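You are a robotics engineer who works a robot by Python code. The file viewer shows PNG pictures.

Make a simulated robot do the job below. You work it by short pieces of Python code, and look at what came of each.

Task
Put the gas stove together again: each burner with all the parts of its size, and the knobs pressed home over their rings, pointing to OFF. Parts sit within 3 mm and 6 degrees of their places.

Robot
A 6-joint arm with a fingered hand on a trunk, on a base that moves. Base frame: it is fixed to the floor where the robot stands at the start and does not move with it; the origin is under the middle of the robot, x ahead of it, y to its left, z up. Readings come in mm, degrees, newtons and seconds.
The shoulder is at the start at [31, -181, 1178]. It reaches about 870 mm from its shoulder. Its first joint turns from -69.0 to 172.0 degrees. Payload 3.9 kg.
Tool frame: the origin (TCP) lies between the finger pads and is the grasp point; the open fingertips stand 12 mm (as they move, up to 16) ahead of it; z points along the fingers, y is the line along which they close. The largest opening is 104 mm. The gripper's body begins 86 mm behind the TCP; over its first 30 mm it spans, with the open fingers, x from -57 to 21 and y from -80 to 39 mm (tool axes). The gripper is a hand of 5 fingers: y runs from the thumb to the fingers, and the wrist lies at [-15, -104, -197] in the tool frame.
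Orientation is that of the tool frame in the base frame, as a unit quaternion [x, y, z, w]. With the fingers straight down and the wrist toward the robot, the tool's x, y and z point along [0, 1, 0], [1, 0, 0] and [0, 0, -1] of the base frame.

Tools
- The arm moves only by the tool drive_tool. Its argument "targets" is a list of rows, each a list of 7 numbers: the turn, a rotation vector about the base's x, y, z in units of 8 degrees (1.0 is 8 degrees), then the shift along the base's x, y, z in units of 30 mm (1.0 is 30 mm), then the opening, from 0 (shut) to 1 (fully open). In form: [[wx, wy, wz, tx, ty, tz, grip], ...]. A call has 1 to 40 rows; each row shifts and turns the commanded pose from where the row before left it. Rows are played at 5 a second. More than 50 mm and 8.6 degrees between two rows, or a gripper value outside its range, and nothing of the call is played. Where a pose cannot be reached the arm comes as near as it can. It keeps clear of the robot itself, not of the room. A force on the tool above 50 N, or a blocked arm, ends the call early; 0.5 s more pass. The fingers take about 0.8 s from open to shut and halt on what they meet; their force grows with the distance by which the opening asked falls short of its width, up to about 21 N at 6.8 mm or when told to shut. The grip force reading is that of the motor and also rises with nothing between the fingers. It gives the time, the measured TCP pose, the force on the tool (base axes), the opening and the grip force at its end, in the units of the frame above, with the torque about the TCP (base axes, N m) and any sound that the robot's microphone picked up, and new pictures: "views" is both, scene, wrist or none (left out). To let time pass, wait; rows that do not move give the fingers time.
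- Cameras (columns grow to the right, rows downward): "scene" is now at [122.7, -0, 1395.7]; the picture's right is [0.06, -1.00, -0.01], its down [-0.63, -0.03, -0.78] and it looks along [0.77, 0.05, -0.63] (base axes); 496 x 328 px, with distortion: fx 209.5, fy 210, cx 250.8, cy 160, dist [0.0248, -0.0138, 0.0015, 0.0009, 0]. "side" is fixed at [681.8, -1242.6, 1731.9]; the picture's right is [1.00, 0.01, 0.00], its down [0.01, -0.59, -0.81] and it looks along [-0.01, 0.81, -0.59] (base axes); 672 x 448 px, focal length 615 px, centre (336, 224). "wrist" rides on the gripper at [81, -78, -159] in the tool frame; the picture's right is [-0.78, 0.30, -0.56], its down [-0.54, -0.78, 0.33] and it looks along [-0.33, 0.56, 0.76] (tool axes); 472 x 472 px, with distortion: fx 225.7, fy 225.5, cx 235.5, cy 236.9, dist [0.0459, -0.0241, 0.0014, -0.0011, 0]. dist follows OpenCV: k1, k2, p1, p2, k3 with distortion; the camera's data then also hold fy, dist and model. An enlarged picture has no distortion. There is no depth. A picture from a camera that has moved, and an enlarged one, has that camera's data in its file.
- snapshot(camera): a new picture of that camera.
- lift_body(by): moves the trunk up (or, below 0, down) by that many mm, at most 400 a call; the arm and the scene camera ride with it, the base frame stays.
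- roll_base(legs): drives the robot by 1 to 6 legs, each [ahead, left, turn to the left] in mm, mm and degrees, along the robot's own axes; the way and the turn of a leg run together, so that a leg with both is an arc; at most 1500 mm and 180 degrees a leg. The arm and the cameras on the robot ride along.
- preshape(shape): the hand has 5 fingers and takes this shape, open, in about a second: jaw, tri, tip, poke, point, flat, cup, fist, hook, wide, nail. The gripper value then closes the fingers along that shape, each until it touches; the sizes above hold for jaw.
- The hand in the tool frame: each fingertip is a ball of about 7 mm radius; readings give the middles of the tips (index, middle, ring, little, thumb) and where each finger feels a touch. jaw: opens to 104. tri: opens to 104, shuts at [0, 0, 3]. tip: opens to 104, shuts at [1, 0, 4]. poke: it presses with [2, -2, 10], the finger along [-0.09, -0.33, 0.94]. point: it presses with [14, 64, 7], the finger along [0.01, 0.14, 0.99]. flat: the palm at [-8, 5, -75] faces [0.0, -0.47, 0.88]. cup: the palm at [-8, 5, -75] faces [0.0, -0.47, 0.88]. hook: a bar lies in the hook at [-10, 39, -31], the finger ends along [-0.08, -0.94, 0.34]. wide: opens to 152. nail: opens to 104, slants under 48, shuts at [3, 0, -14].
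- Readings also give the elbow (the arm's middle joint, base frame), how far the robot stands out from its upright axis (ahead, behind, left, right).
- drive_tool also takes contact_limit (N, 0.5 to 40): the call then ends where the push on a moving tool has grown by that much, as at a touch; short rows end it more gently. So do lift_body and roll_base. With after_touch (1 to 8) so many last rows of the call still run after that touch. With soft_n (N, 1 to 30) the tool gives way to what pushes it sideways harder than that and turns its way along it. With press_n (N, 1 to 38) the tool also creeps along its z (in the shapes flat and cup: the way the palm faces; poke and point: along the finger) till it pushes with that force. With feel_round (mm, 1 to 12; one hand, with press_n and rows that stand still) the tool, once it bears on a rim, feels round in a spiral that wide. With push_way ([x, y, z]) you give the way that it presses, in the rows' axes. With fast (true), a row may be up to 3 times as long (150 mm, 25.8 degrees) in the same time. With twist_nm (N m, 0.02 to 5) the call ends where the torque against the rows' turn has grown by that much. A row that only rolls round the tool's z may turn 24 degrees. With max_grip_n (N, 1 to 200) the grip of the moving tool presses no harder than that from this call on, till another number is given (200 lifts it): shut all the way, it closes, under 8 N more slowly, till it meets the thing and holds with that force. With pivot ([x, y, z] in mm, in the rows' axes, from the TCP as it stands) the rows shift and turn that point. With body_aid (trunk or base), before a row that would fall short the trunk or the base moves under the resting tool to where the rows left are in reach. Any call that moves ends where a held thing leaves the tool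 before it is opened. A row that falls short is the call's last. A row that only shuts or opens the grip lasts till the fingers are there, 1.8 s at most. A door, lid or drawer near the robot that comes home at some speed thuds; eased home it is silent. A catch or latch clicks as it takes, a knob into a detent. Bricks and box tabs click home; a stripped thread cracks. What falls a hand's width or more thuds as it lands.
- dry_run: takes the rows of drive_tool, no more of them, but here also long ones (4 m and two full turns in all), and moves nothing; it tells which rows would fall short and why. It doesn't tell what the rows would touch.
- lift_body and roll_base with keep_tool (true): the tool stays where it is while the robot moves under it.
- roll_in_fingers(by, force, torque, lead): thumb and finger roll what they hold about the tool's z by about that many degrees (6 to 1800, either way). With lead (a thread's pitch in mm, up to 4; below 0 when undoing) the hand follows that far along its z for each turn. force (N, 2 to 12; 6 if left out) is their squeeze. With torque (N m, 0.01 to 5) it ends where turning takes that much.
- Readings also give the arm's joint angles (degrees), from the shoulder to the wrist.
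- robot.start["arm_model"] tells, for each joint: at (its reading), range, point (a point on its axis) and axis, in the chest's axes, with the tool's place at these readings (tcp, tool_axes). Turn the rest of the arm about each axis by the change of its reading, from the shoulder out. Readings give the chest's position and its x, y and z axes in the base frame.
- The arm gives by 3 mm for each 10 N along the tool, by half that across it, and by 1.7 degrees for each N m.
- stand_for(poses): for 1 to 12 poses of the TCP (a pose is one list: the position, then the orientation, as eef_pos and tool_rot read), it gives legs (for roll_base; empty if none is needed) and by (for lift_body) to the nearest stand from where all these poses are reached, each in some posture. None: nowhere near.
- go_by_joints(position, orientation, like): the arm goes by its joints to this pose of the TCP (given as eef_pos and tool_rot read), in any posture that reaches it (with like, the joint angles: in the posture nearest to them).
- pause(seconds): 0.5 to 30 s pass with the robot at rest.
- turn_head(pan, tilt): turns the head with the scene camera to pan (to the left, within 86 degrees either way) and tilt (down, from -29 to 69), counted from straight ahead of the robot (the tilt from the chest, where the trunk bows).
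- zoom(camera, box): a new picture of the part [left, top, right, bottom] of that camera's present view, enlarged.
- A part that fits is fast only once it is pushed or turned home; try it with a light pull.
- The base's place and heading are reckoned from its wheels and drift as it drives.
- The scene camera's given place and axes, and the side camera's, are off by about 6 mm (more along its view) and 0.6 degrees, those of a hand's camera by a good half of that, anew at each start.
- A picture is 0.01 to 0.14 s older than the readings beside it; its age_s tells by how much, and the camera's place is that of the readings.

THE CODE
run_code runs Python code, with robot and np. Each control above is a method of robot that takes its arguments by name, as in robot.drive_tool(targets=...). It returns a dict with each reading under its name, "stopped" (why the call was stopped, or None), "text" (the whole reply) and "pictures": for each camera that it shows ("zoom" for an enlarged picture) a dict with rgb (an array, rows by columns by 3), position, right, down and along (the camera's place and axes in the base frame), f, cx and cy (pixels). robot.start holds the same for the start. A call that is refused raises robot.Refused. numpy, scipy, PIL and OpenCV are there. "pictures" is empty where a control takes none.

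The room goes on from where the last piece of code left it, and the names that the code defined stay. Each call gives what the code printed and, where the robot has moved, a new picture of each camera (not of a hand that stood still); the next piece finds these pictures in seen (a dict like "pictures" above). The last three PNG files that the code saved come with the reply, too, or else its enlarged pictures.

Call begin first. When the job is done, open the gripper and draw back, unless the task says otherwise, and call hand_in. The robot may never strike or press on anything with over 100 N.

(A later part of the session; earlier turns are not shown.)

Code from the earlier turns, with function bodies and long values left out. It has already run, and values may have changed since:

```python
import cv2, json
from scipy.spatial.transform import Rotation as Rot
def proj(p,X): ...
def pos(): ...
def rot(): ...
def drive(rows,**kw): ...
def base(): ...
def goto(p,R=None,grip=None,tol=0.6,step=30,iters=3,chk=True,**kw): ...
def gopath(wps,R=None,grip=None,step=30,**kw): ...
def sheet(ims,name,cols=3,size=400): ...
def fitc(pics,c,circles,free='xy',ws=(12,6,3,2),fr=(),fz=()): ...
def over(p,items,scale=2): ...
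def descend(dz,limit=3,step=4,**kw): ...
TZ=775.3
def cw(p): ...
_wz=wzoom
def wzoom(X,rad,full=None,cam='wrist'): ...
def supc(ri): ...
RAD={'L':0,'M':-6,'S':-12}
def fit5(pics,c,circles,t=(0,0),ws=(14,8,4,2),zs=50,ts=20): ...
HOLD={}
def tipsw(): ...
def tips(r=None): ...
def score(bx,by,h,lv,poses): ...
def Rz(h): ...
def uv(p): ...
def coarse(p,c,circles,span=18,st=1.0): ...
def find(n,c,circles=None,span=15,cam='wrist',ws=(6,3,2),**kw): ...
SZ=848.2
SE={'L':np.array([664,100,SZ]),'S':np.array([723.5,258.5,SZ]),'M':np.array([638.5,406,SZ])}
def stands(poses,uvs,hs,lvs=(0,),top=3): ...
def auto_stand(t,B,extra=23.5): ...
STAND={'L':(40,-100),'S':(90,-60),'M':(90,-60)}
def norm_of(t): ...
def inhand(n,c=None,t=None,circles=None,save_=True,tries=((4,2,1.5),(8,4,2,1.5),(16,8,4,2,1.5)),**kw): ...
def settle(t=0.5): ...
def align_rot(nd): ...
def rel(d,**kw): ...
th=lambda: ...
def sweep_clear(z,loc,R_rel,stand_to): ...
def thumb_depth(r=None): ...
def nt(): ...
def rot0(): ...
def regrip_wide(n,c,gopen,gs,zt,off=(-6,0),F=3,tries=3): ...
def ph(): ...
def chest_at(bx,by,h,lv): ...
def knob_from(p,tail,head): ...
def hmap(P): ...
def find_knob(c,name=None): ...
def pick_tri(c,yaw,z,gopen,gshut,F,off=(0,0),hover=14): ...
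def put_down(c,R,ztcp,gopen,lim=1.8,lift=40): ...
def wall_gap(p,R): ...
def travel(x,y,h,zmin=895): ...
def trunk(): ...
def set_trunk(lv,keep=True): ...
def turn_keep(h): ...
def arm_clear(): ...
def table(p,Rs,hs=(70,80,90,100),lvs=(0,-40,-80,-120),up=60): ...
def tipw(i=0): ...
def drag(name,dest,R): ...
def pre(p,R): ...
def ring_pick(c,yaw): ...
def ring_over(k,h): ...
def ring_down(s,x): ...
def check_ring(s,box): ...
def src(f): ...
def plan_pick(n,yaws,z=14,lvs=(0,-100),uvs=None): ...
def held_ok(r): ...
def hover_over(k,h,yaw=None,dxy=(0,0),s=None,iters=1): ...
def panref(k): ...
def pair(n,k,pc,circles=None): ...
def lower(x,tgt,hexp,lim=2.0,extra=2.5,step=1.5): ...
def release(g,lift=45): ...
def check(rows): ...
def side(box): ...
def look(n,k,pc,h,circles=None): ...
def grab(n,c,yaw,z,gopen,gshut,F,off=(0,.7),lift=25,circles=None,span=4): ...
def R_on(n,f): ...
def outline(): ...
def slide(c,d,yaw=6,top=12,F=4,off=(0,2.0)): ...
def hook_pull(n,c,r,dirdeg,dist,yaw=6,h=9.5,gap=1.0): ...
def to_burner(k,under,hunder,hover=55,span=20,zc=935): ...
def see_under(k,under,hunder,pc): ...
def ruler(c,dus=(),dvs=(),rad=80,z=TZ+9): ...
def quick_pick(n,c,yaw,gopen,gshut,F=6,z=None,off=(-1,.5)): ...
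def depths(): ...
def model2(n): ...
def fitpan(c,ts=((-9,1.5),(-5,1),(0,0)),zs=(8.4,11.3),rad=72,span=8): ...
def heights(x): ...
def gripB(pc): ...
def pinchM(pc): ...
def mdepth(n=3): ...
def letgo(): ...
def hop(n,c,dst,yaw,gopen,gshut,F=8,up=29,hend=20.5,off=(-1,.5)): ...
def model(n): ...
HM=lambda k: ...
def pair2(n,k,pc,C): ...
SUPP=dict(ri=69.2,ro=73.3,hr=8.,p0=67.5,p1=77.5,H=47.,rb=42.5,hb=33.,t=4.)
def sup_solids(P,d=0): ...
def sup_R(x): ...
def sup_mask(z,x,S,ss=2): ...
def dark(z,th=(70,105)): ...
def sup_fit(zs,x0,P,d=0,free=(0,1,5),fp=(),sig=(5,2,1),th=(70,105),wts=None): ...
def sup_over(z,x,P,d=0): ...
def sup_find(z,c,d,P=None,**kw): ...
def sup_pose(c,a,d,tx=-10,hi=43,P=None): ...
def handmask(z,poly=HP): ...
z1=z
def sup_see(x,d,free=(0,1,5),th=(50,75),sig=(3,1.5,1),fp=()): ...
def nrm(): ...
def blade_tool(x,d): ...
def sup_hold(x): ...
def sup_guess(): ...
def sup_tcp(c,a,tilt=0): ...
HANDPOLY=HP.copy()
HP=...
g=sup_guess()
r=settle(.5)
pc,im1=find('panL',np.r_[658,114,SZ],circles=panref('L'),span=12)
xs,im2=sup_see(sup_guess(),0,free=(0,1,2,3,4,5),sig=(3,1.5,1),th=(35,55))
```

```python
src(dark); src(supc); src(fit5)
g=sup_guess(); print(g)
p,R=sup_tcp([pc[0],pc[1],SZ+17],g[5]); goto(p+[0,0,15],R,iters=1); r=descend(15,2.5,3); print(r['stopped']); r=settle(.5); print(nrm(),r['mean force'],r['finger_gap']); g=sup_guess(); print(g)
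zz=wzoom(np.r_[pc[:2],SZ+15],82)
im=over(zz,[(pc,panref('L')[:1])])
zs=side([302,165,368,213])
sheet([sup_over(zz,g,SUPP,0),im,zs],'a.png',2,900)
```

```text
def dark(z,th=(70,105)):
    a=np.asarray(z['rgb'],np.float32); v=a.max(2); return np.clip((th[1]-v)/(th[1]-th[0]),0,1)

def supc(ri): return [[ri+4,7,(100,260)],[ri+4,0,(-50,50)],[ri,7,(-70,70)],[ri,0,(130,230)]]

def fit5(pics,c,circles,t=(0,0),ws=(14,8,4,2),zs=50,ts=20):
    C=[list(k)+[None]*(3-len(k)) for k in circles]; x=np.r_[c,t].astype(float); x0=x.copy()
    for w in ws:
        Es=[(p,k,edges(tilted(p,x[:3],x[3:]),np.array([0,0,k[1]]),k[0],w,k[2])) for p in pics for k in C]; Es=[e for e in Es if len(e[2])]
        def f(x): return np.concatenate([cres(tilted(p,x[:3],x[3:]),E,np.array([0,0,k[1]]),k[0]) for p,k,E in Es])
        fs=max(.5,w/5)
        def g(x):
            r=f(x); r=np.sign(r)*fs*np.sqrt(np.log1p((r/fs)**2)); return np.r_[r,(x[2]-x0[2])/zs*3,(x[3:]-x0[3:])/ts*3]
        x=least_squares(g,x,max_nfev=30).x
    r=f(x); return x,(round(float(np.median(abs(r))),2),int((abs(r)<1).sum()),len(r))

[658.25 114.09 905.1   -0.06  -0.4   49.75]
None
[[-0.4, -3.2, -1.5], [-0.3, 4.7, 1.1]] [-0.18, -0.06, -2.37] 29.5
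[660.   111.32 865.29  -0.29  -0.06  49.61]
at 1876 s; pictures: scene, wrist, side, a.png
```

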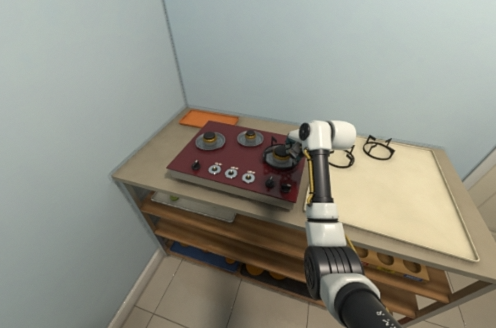

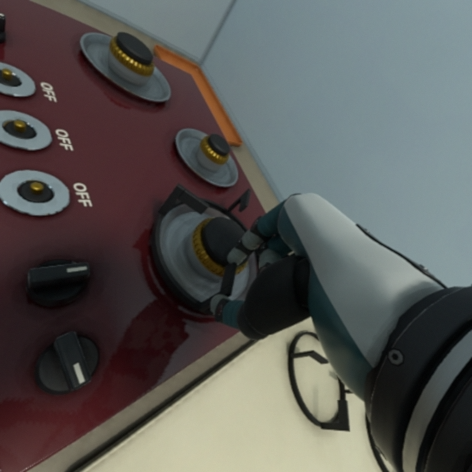

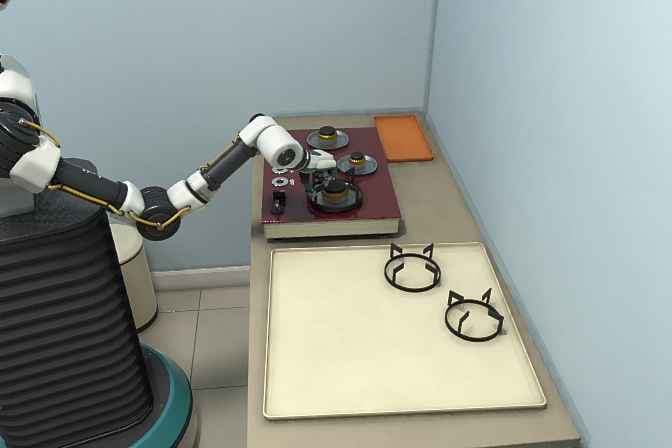

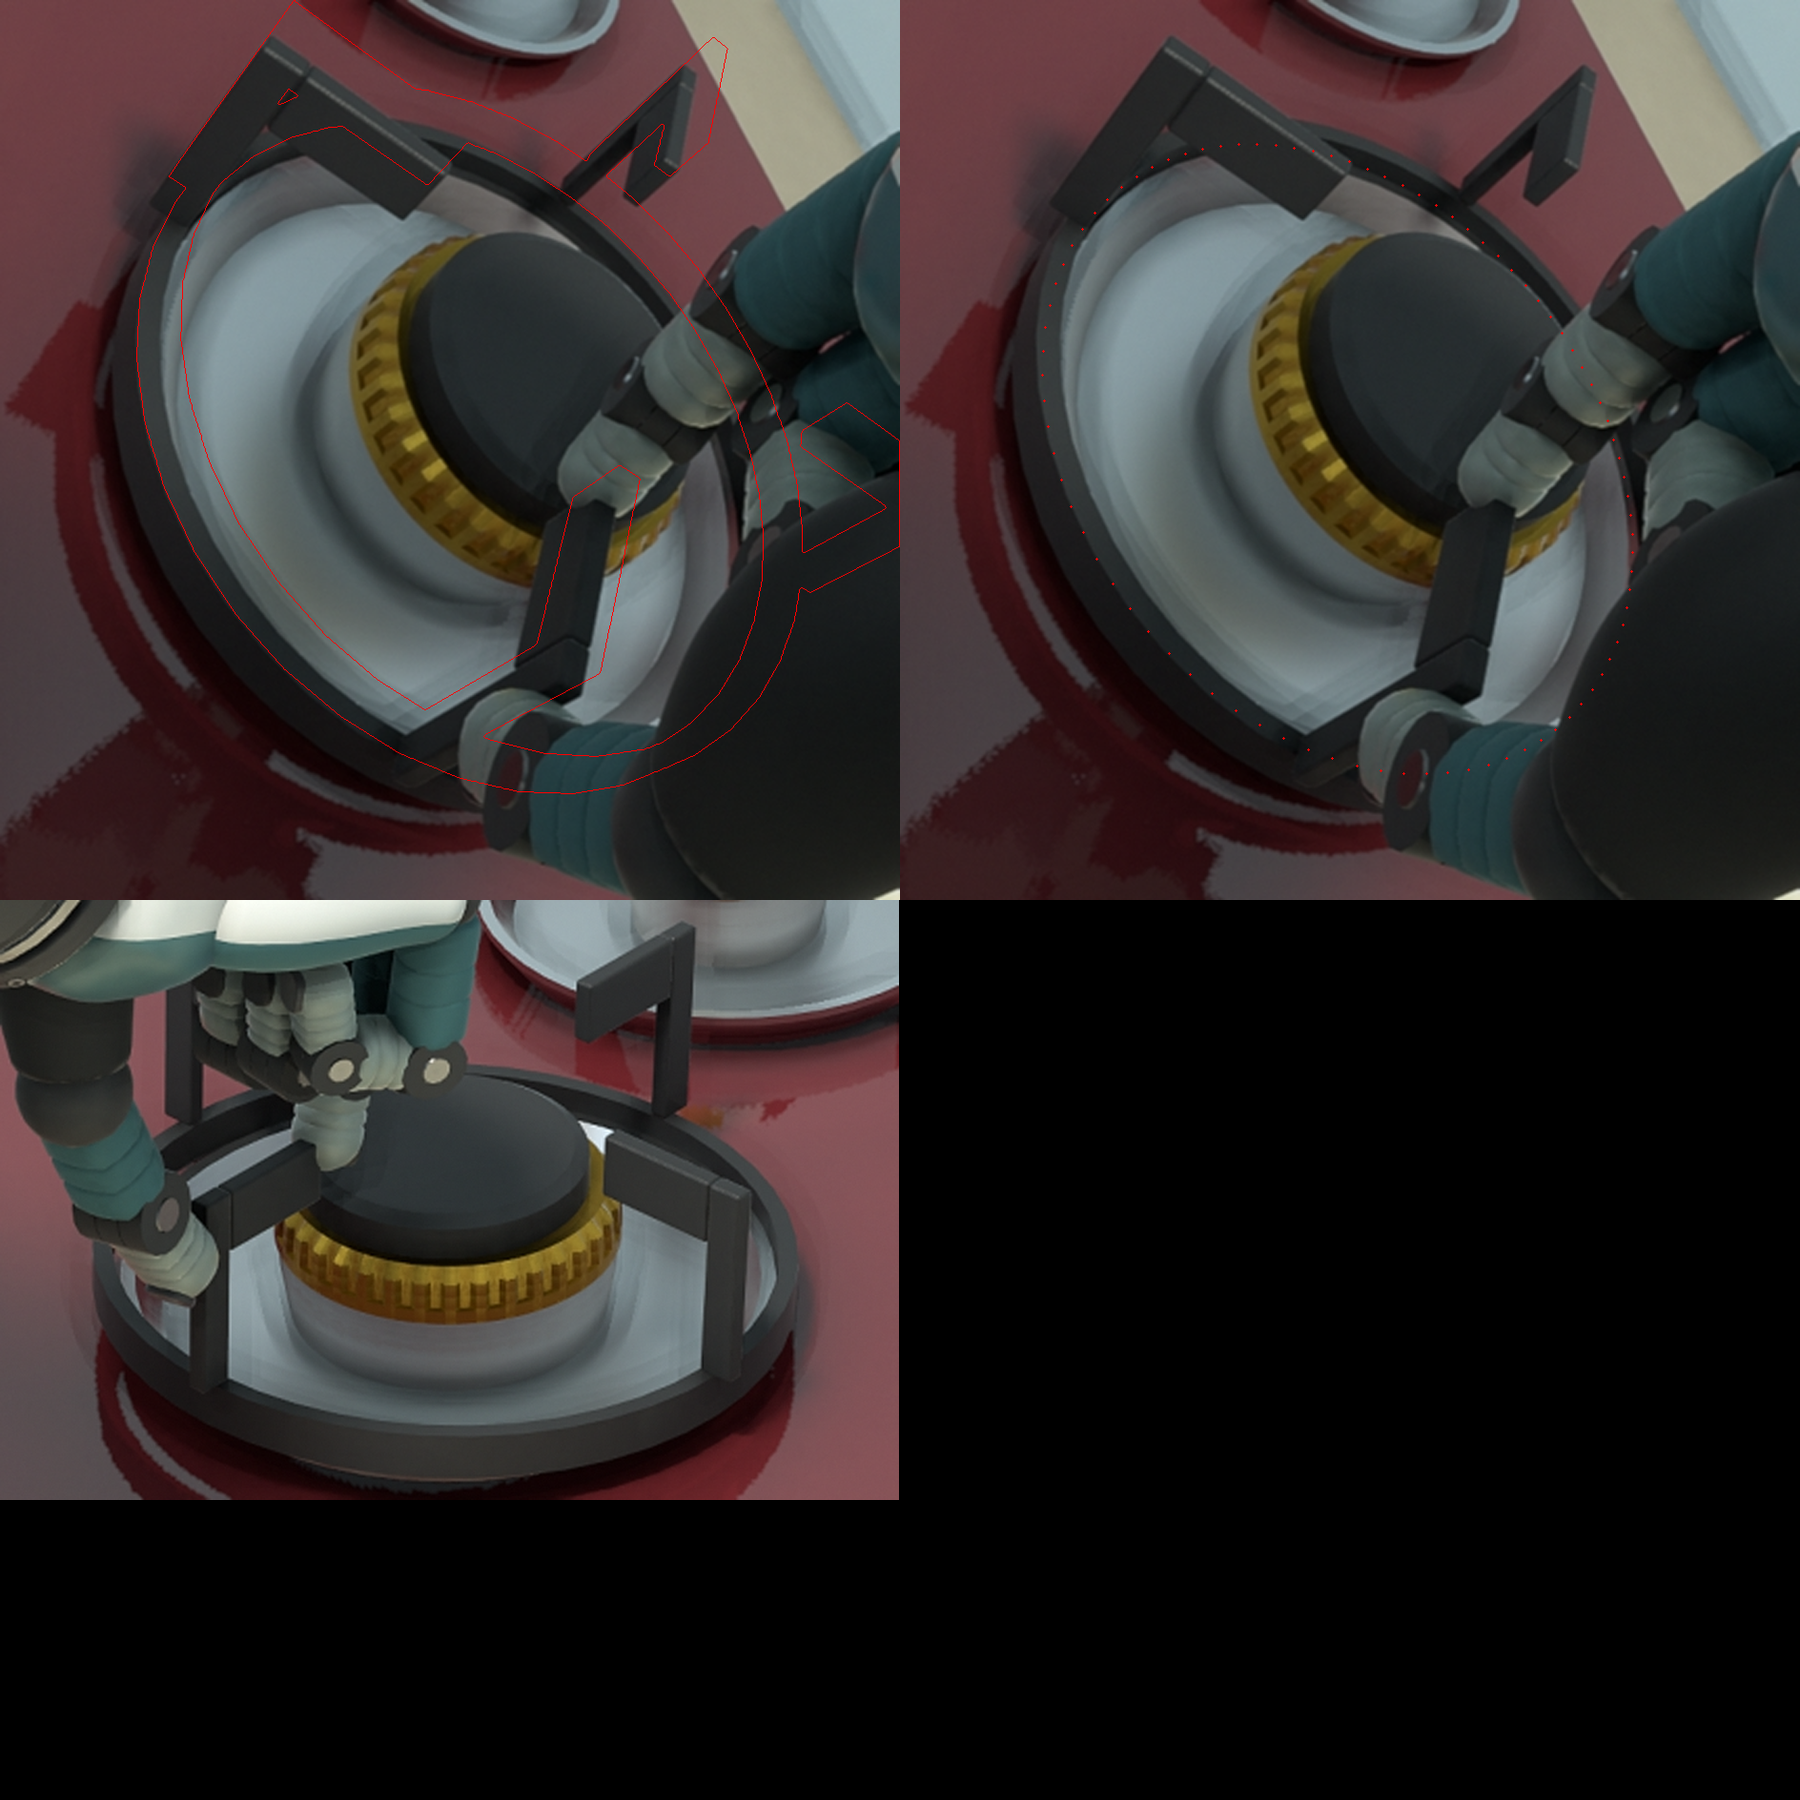

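```python
print(pos(), rot().inv().apply(np.array(zz['position'])-pos()), rot().inv().apply(np.array(z1['position'])-pos()))
r=settle(.5); tips(); print(pos(),r['mean force'])
zz=wzoom(np.r_[pc[:2],SZ+15],82); print(rot().inv().apply(np.array(zz['position'])-pos()))
g=sup_guess(); print(g)
I=sup_over(zz,g,SUPP,0)
for t in tipsw()[[0,4]]:
    q=(proj(zz,t)[0]+.5)*2; cv2.circle(I,(int(q[0]),int(q[1])),6,(0,255,0),-1)
sheet([I,wzoom(pos(),45)],'a.png',2,900)
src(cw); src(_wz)
```

```text
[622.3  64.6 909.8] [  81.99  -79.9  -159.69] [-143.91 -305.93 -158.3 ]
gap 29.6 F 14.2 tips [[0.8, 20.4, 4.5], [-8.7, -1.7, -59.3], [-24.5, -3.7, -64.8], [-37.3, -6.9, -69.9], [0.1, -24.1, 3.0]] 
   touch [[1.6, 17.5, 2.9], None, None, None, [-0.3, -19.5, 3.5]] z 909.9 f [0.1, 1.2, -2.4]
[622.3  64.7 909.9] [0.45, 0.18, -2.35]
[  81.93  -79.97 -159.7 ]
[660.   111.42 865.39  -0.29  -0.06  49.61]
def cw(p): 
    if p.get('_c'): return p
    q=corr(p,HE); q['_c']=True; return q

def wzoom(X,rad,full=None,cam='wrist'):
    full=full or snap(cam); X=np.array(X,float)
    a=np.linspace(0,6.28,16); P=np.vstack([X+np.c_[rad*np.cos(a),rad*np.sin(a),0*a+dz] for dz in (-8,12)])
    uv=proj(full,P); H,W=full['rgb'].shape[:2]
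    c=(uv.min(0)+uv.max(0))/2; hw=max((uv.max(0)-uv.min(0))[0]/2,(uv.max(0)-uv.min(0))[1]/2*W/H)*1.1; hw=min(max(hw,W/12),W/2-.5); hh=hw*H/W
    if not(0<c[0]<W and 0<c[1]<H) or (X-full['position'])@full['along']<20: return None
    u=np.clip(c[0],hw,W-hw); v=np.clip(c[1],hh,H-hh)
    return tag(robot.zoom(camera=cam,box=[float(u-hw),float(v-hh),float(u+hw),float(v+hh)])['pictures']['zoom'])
at 1876 s; pictures: scene, wrist, side, a.png
```

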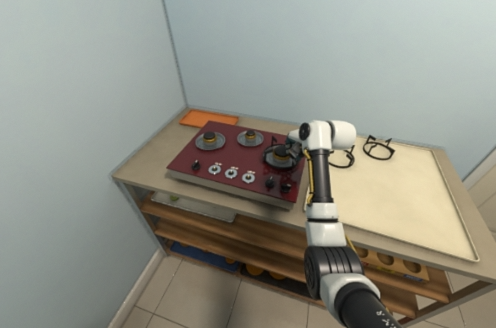

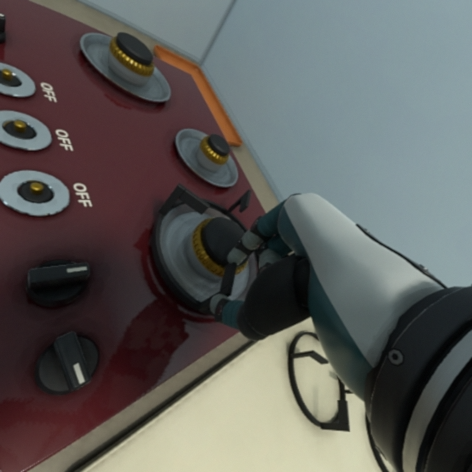

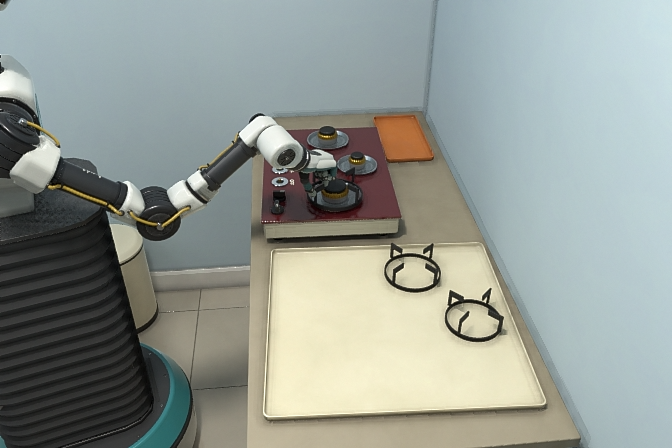

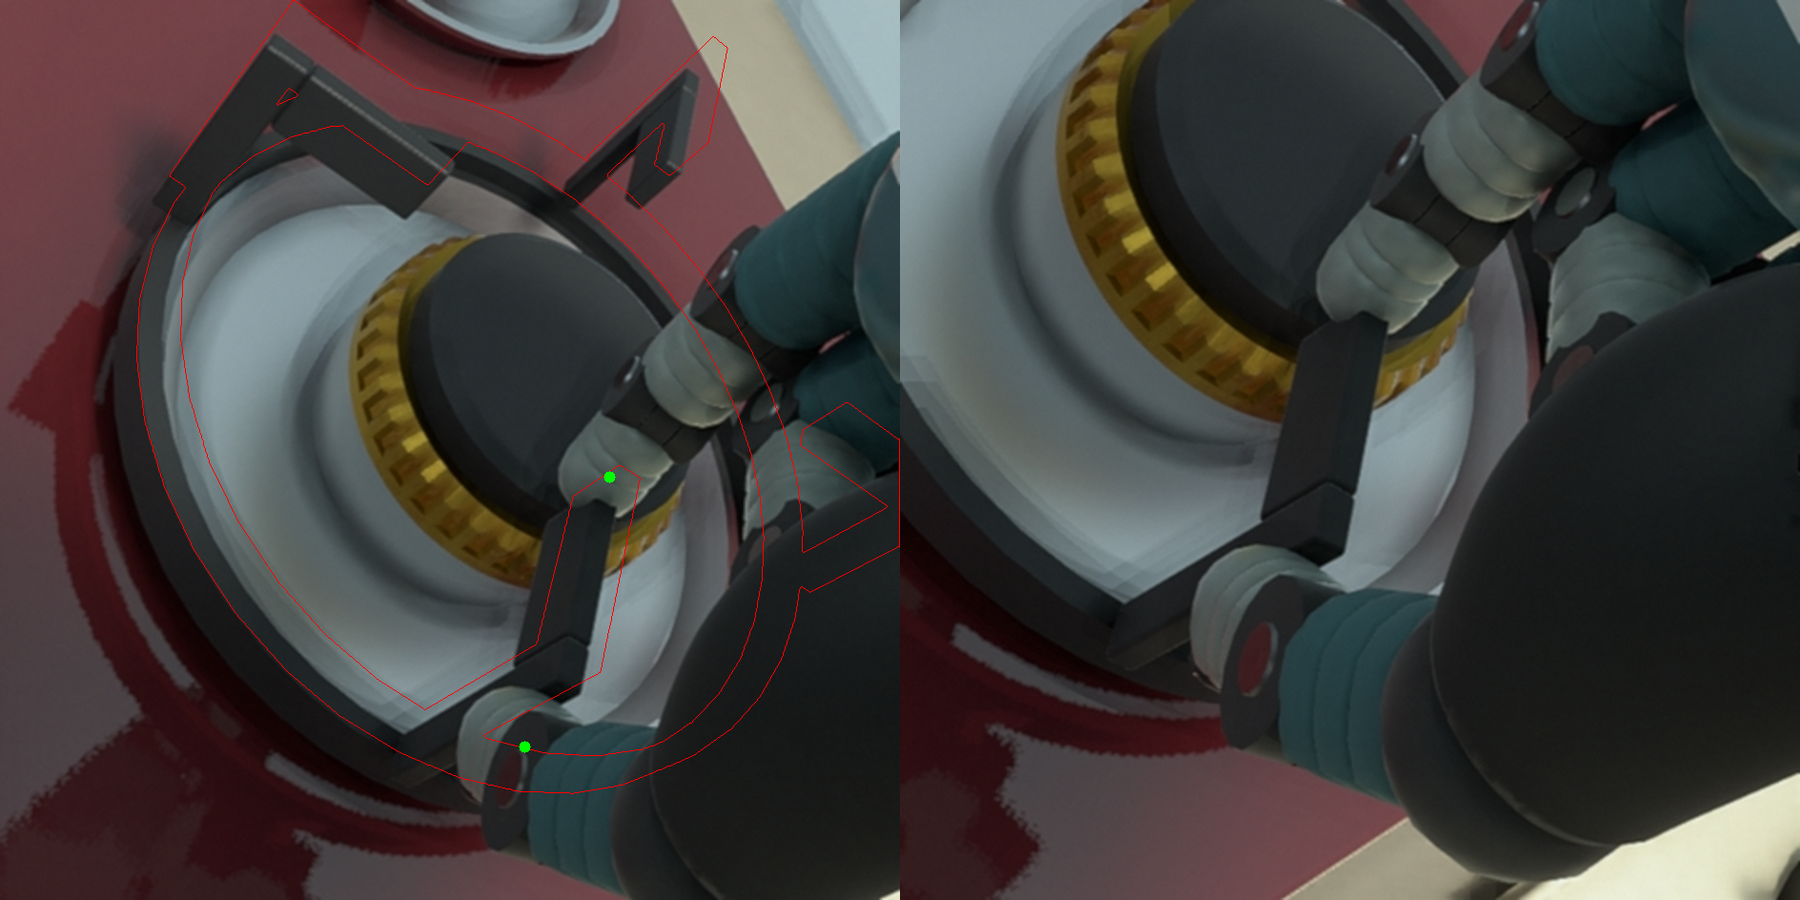

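```python
_dark0=dark
def dark(z,th=(70,105)):
    if th!='red': return _dark0(z,th)
    a=cv2.GaussianBlur(np.asarray(z['rgb'],np.float32),(0,0),.8); v=a.max(2); red=(a[...,0]-(a[...,1]+a[...,2])/2)/(v+8); yel=(a[...,0]-a[...,2])/(v+8)
    return np.clip((80-v)/20,0,1)*np.clip((.17-red)/.12,0,1)
def capmask(z,pc,k):
    a=np.linspace(0,6.283,40); r=36+RAD[k]+1.5
    P=np.vstack([np.c_[pc[0]+rr*np.cos(a),pc[1]+rr*np.sin(a),0*a+SZ+h] for rr,h in ((r,0),(r,33),(r-6,43))]); m=np.ones(z['rgb'].shape[:2],np.float32)
    cv2.fillConvexPoly(m,cv2.convexHull(proj(z,P).astype(np.int32)),0); return m
def sup_see2(x,k,pc,free=(0,1,2,3,4,5),sig=(6,3,1.5,1)):
    d=RAD[k]; z=wzoom(np.r_[x[:3]]+[0,0,22],98+d); w=handmask(z,HANDPOLY)*capmask(z,pc,k)
    x,Q,e=sup_fit([z],x,SUPP,d,free=free,th='red',wts=[w],sig=sig); print('sup',(x-[pc[0],pc[1],SZ,0,0,0]).round(2),'(from the pan)',round(e),blade_tool(x,d).tolist()); return x,sup_over(z,x,Q,d),(dark(z,'red')*w*255)[...,None].repeat(3,2)
print(RAD)
xs,im,m=sup_see2(g-[1,1,4,0,0,0],'L',pc)
sheet([im,m],'a.png',2,900)
```

```text
{'L': 0, 'M': -6, 'S': -12}
sup [ 0.16 -2.89  8.91 -1.6   1.56 49.55] (from the pan) 1937 [[0.8, 16.4, 3.2], [0.7, -16.6, -4.7]]
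at 1876 s; pictures: a.png
```

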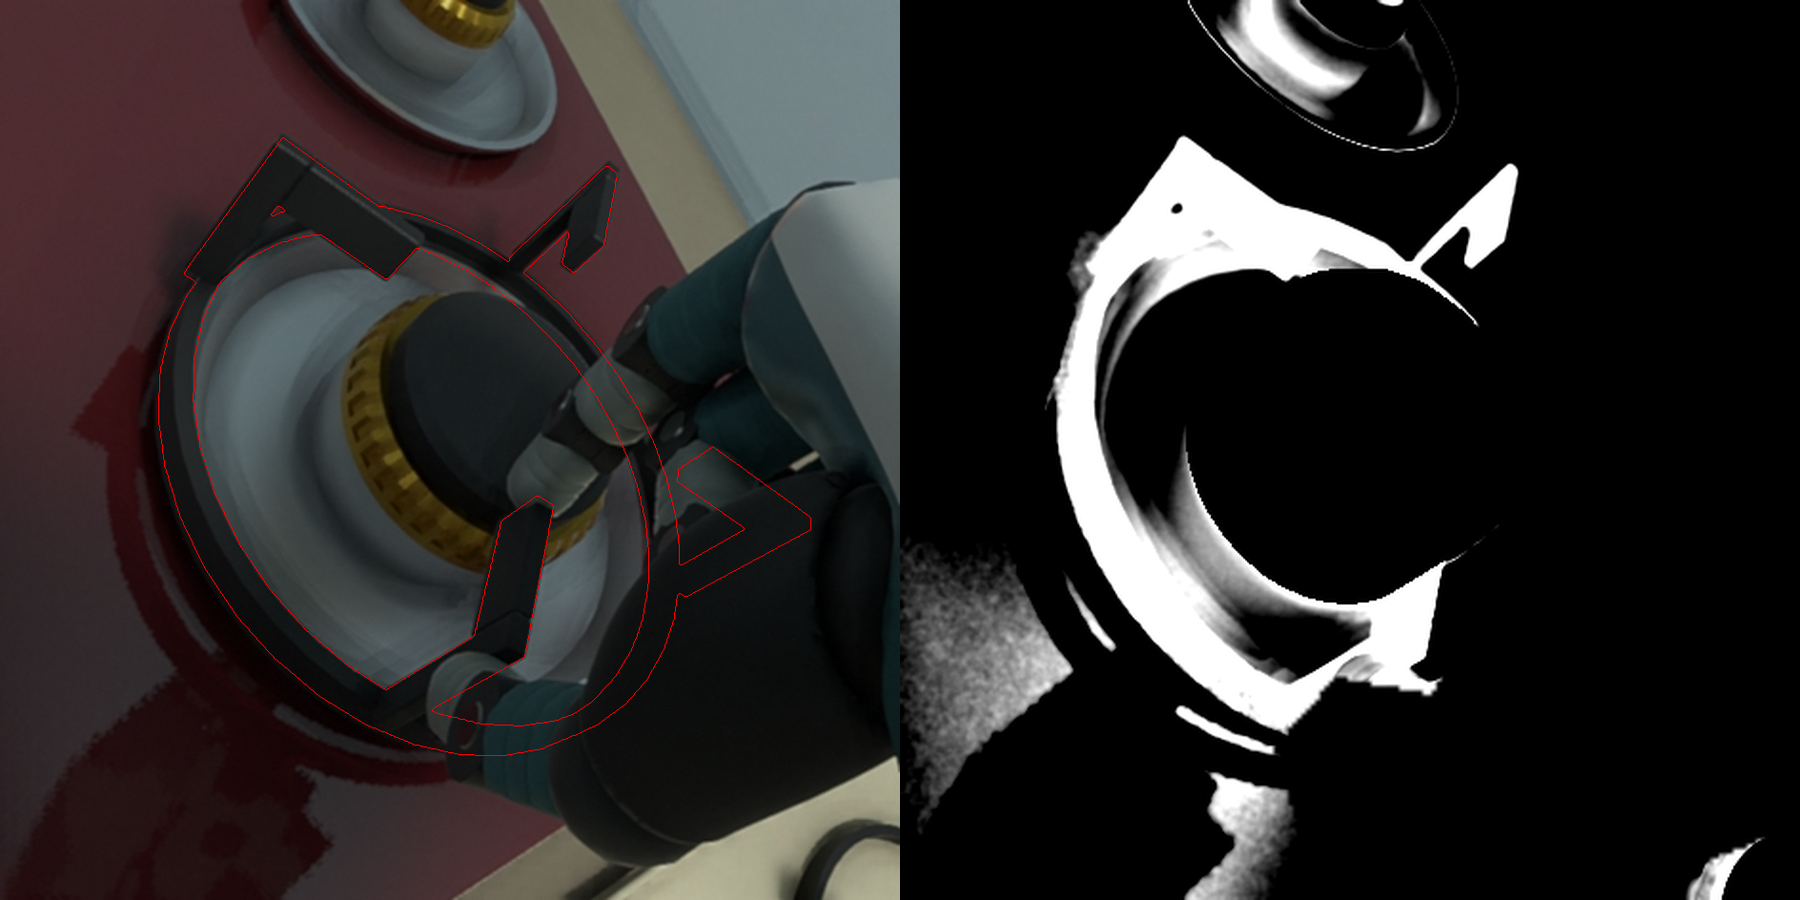

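```python
rel([0,1.2,0]); 
for i in range(3):
    r=descend(2.5,1.5,1.25); r2=settle(.5); print(r['stopped'],pos(),r2['mean force'],nrm(),r2['finger_gap'])
    if r2['mean force'][2]>-1.2: break
xs,im,m=sup_see2(xs-[0,0,2.5*i,0,0,0],'L',pc)
sheet([im,side([302,165,368,213])],'a.png',2,900)
```

```text
None [622.3  66.7 906.9] [0.02, 0.15, -2.15] [[0.4, -3.8, -1.7], [0.5, 5.5, 0.5]] 29.3
None [622.6  65.6 904.9] [-0.14, -0.02, -2.24] [[-0.3, -3.8, -0.7], [-0.1, 4.1, 1.4]] 28.7
None [622.   66.  901.8] [-0.23, 0.02, -1.98] [[-0.2, -4.5, -1.4], [-0.1, 4.0, 1.0]] 28.7
sup [ 0.61 -1.    2.93  0.84  1.29 48.92] (from the pan) 1196 [[-0.2, 15.6, 2.4], [0.2, -17.6, -4.3]]
at 1881 s; pictures: scene, wrist, side, a.png
```

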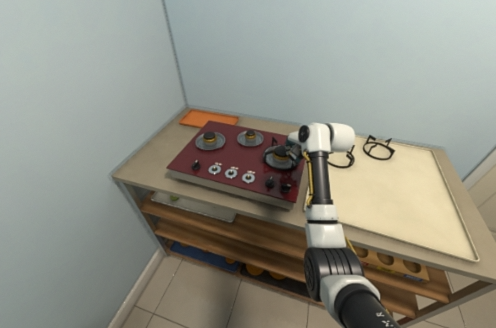

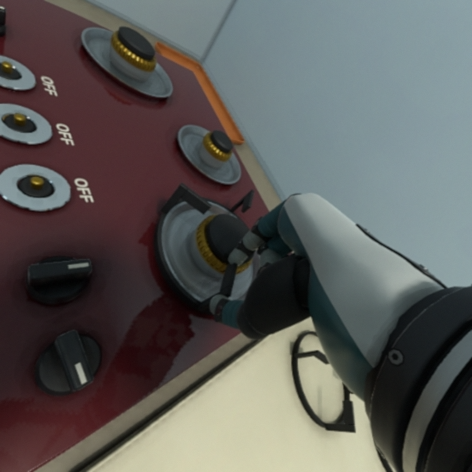

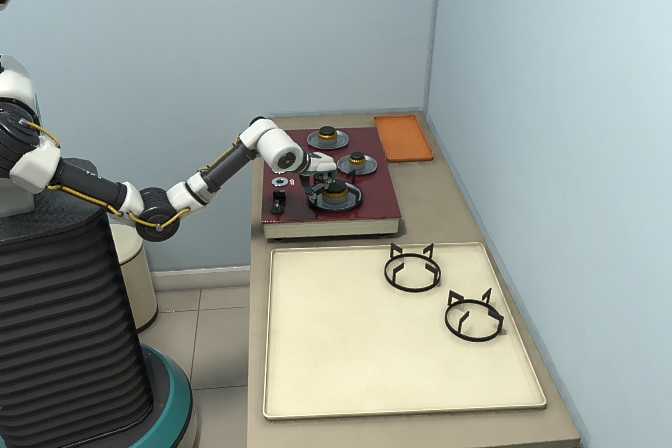

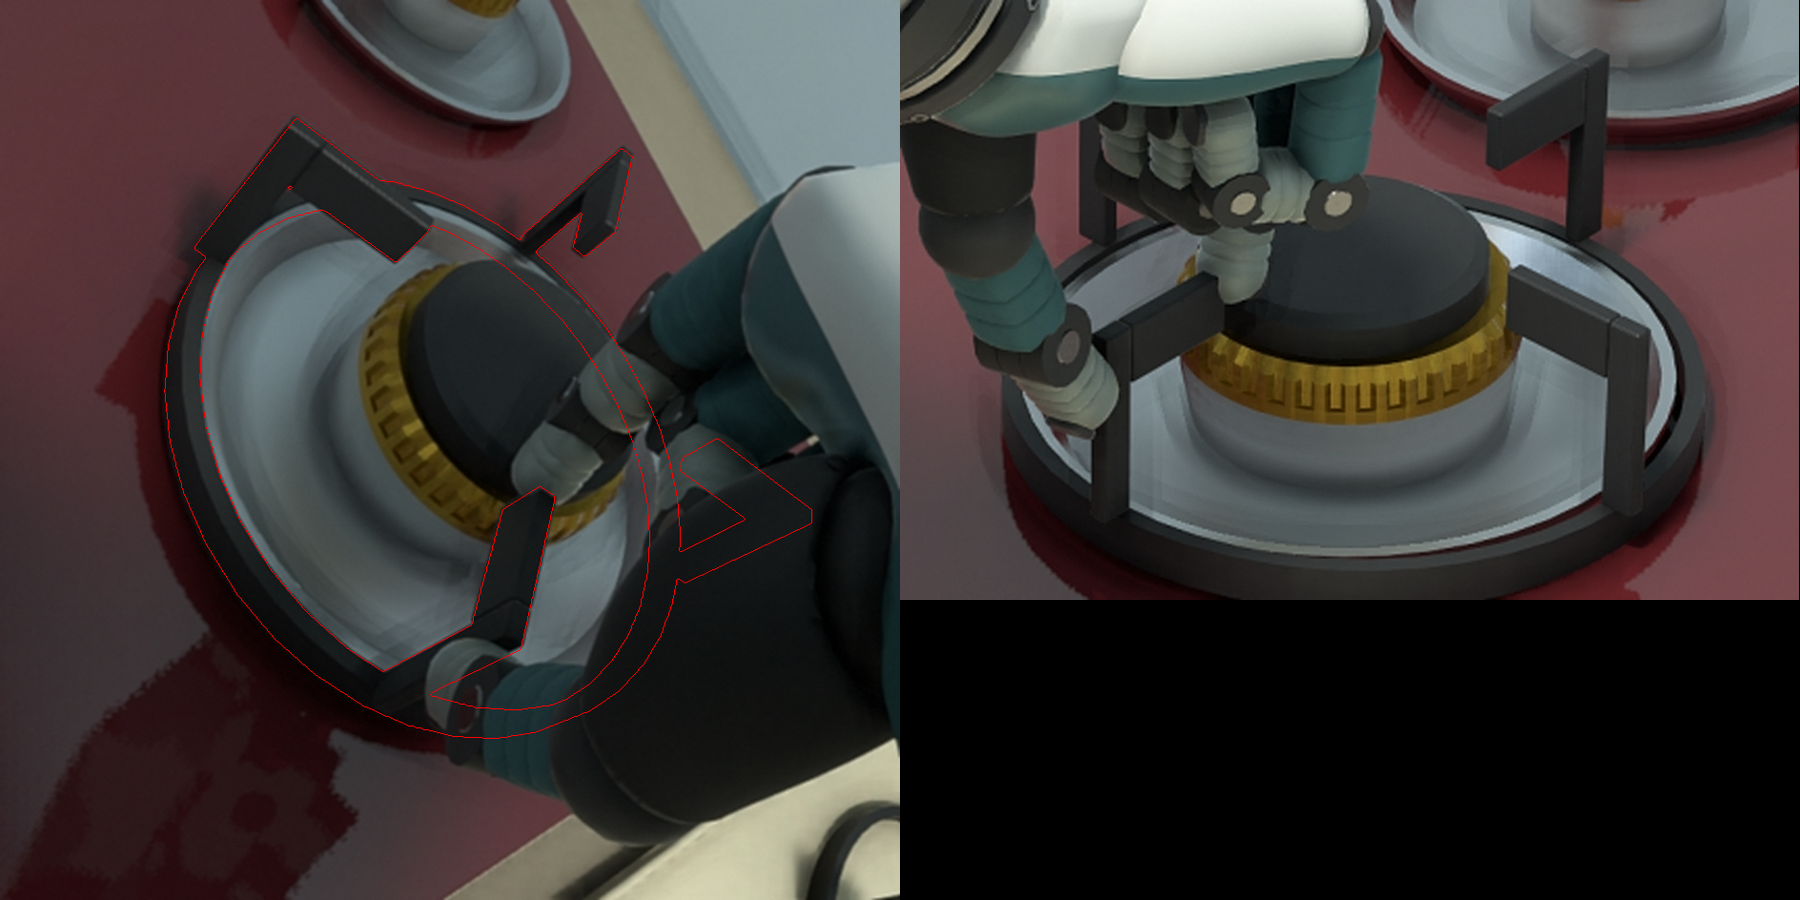

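```python
for i in range(4):
    r=descend(1.5,1.5,.75); r2=settle(.5); print(r['stopped'],pos(),r2['mean force'],nrm(),r2['finger_gap'])
    if r2['mean force'][2]>-0.8: break
print('index centre over stove',tipsw()[0][2]-SZ)
sheet([wzoom(pos(),45),side([302,165,368,218])],'a.png',2,900)
```

```text
None [621.7  66.6 901.2] [-0.99, 0.01, -1.59] [[-0.1, -4.5, -0.7], [-0.3, 5.0, 1.6]] 28.7
None [622.2  64.6 899.4] [-0.41, -0.17, -1.52] [[0.2, -4.5, -1.4], [0.9, 4.8, 0.8]] 28.8
stopped in row 2: the force on the tool changed by as much as was asked; the commanded pose now lies on the row's line, as far along as the tool got [620.6  66.1 899.3] [-1.23, 0.83, -0.76] [[0.2, -4.6, -1.5], [-0.2, 4.2, 1.9]] 28.8
index centre over stove 51.12807624748939
at 1885 s; pictures: scene, wrist, side, a.png
```

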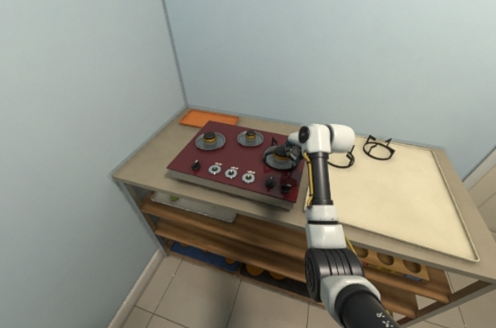

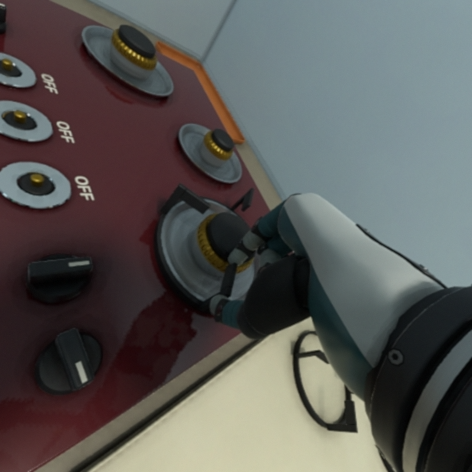

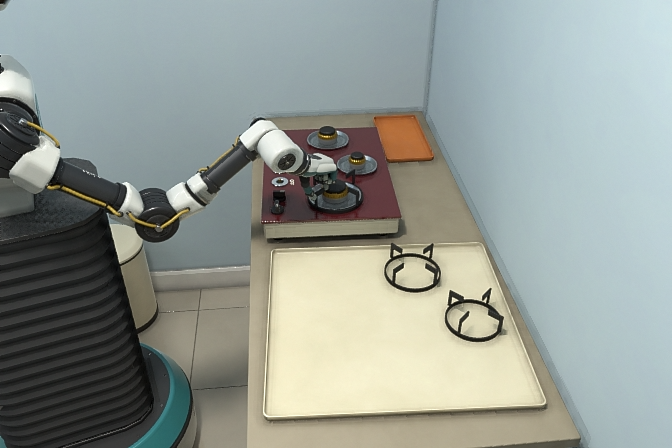

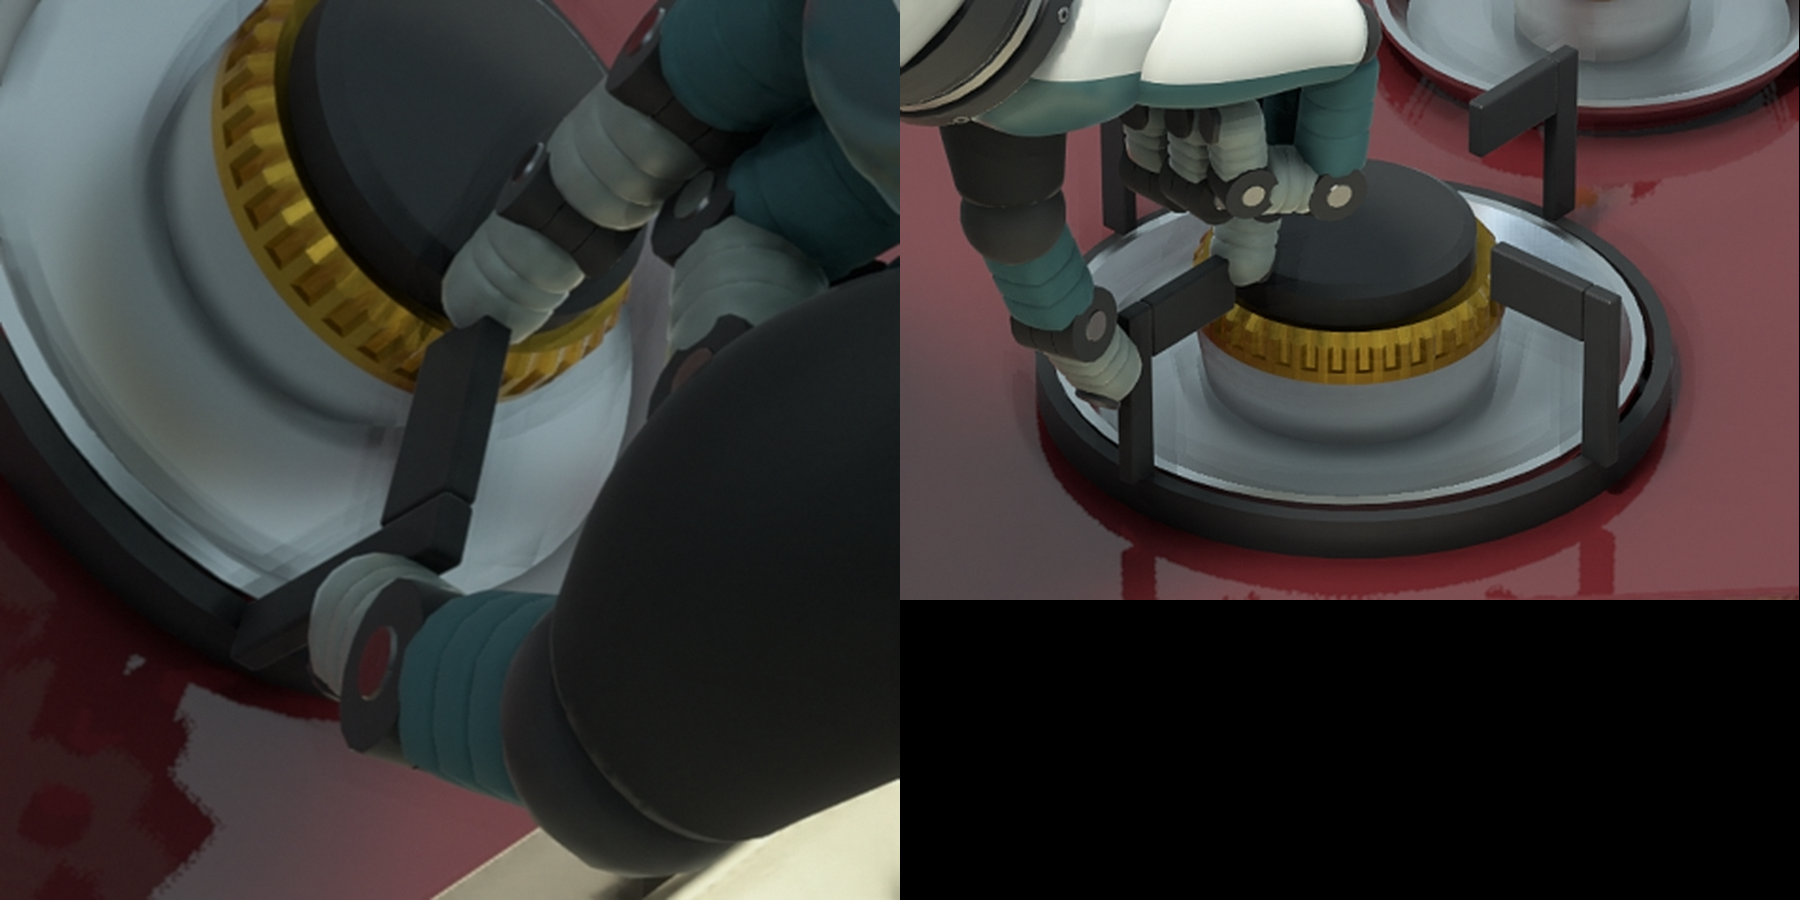

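```python
drive([[0,0,0,0,0,0,g_] for g_ in (.29,.33,.38,.42,.42,.42)]); tips(); rel([0,0,50],step=8); settle()
rel([8,-25,10]); settle()
pc,im1=find('panL',pc,circles=panref('L'),span=4)
xs,im,m=sup_see2(np.r_[pc,0,0,49],'L',pc,free=(0,1,5),sig=(3,1.5,1))
sheet([im1,im,side([302,165,368,218])],'a.png',3,660)
```

```text
gap 42.9 F 0.0 tips [[0.4, 28.9, 4.4], [-8.3, -3.8, -47.4], [-24.5, -7.3, -55.2], [-36.7, -8.4, -62.8], [0.3, -29.8, 3.1]] 
   touch None z 898.9 f [-0.6, -0.5, 0.4]
panL at [659.12 110.22 848.2 ] moved [ 0.36 -1.68] (0.47, 82, 108) 
sup [ 1.71  0.34  0.    0.    0.   49.72] (from the pan) 1548 [[19.5, 17.8, 64.9], [19.3, -15.4, 58.3]]
at 1890 s; pictures: scene, wrist, side, a.png
```

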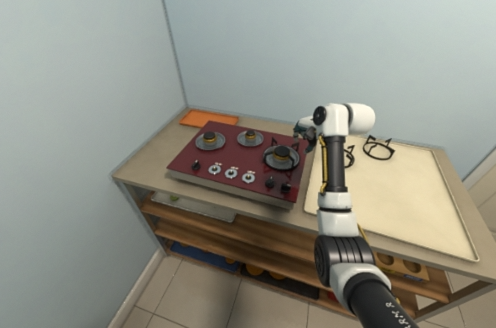

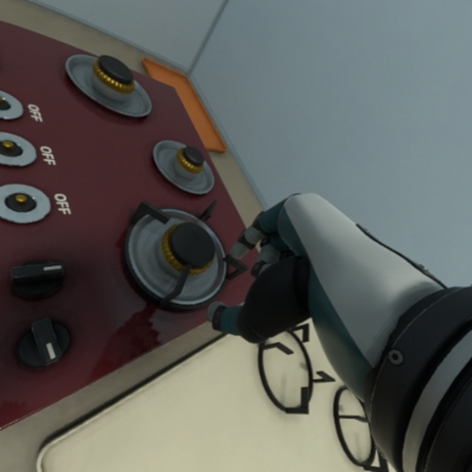

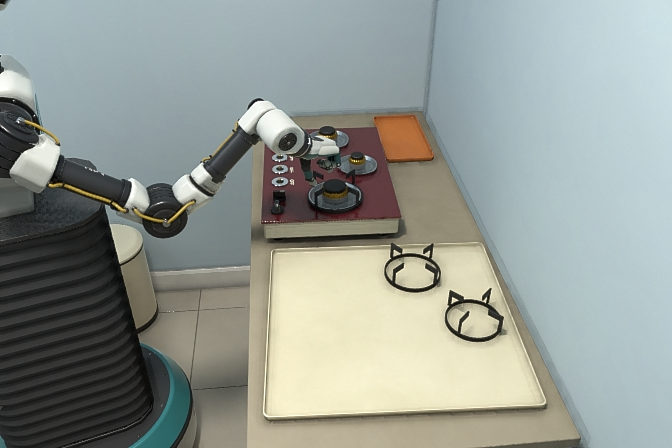

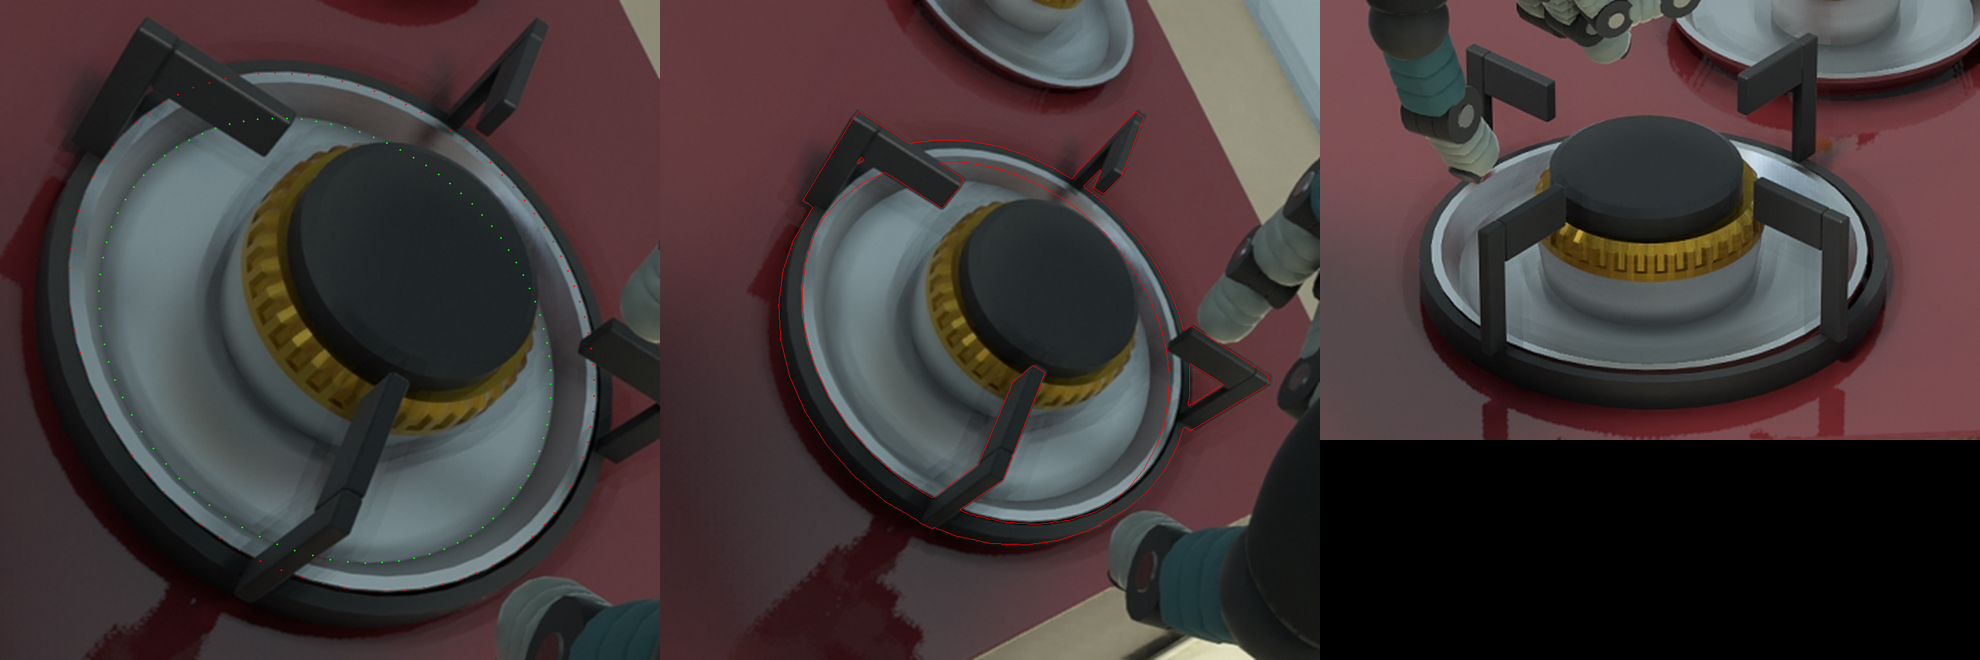

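```python
c=np.r_[853,-95,TZ]
p,R=sup_pose(c,45,-6); print(p,pre(p,R),pre(p+[0,0,130],R))
o=stands([(p,R),(p+[0,0,130],R)],[(u,v) for u in (0,40,80,120) for v in (-250,-180,-110,-50)],[20,26,32,38,44],top=6)
print(uv(base()[:2]))
for k in 'MS':
    cc=np.r_[SE[k],SZ]; p2,R2=sup_pose(cc,50,RAD[k]); print(k,auto_stand(SE[k],STAND[k]))
    o=stands([(p2,R2),(p2+[0,0,70],R2)],[(u,v) for u in (0,40,80,120) for v in (-180,-110,-50,10)],[38,44,50,56,62],top=4)
```

```text
[ 814.3  -133.27  817.92] (47.4, 16, 119, array([ 362., -199., 1080.]), 174) (29.7, 15, 243, array([ 375., -200., 1145.]), 174)
   (37.9, 40, -250, 44, 0, [([32.0, 30.0, 77.0, 34.0, -60.0, -8.0], 75), ([41.0, 34.0, 87.0, 36.0, -77.0, -2.0], 131)])
   (37.6, 40, -180, 38, 0, [([34.0, 30.0, 75.0, 39.0, -61.0, -16.0], 80), ([43.0, 34.0, 85.0, 40.0, -77.0, -9.0], 136)])
   (36.6, 80, -180, 38, 0, [([25.0, 32.0, 88.0, 39.0, -62.0, -9.0], 66), ([35.0, 38.0, 97.0, 42.0, -78.0, -1.0], 124)])
   (36.3, 80, -110, 32, 0, [([29.0, 32.0, 83.0, 45.0, -63.0, -18.0], 73), ([38.0, 38.0, 93.0, 47.0, -79.0, -9.0], 131)])
   (36.1, 40, -250, 38, 0, [([40.0, 20.0, 71.0, 29.0, -62.0, -15.0], 78), ([48.0, 23.0, 81.0, 29.0, -79.0, -9.0], 133)])
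   (36.0, 80, -250, 44, 0, [([24.0, 31.0, 89.0, 32.0, -62.0, -1.0], 61), ([33.0, 37.0, 99.0, 36.0, -79.0, 5.0], 86)])
[-65.85 -56.12]
M (95.958, -49.932, 63.97212496240987)
   (31.0, 0, -50, 62, 0, [([40.0, 10.0, 85.0, 2.0, -74.0, 10.0], 97), ([46.0, 11.0, 89.0, 2.0, -84.0, 9.0], 113)])
   (28.0, 0, 10, 56, 0, [([37.0, 9.0, 91.0, 4.0, -77.0, 5.0], 93), ([44.0, 9.0, 95.0, 5.0, -87.0, 5.0], 107)])
   (27.6, 0, -110, 62, 0, [([48.0, 5.0, 71.0, -4.0, -68.0, 10.0], 109), ([54.0, 5.0, 74.0, -4.0, -77.0, 9.0], 132)])
   (27.1, 40, -50, 62, 0, [([36.0, 6.0, 93.0, -3.0, -78.0, 11.0], 60), ([43.0, 6.0, 96.0, -2.0, -88.0, 9.0], 104)])
S (78.234, -71.976, 50.74505103625644)
   (37.7, 0, -180, 62, 0, [([45.0, 19.0, 73.0, 11.0, -68.0, 6.0], 67), ([51.0, 20.0, 77.0, 12.0, -77.0, 6.0], 101)])
   (33.4, 0, -110, 56, 0, [([42.0, 19.0, 81.0, 15.0, -71.0, 3.0], 56), ([48.0, 20.0, 84.0, 16.0, -81.0, 3.0], 90)])
   (32.9, 0, -110, 50, 0, [([47.0, 10.0, 74.0, 11.0, -70.0, -3.0], 87), ([53.0, 10.0, 77.0, 11.0, -79.0, -2.0], 100)])
   (32.8, 0, -180, 56, 0, [([51.0, 10.0, 66.0, 7.0, -66.0, 2.0], 97), ([56.0, 11.0, 70.0, 7.0, -75.0, 2.0], 113)])
at 1890 s; pictures: none, as the robot has not moved
```

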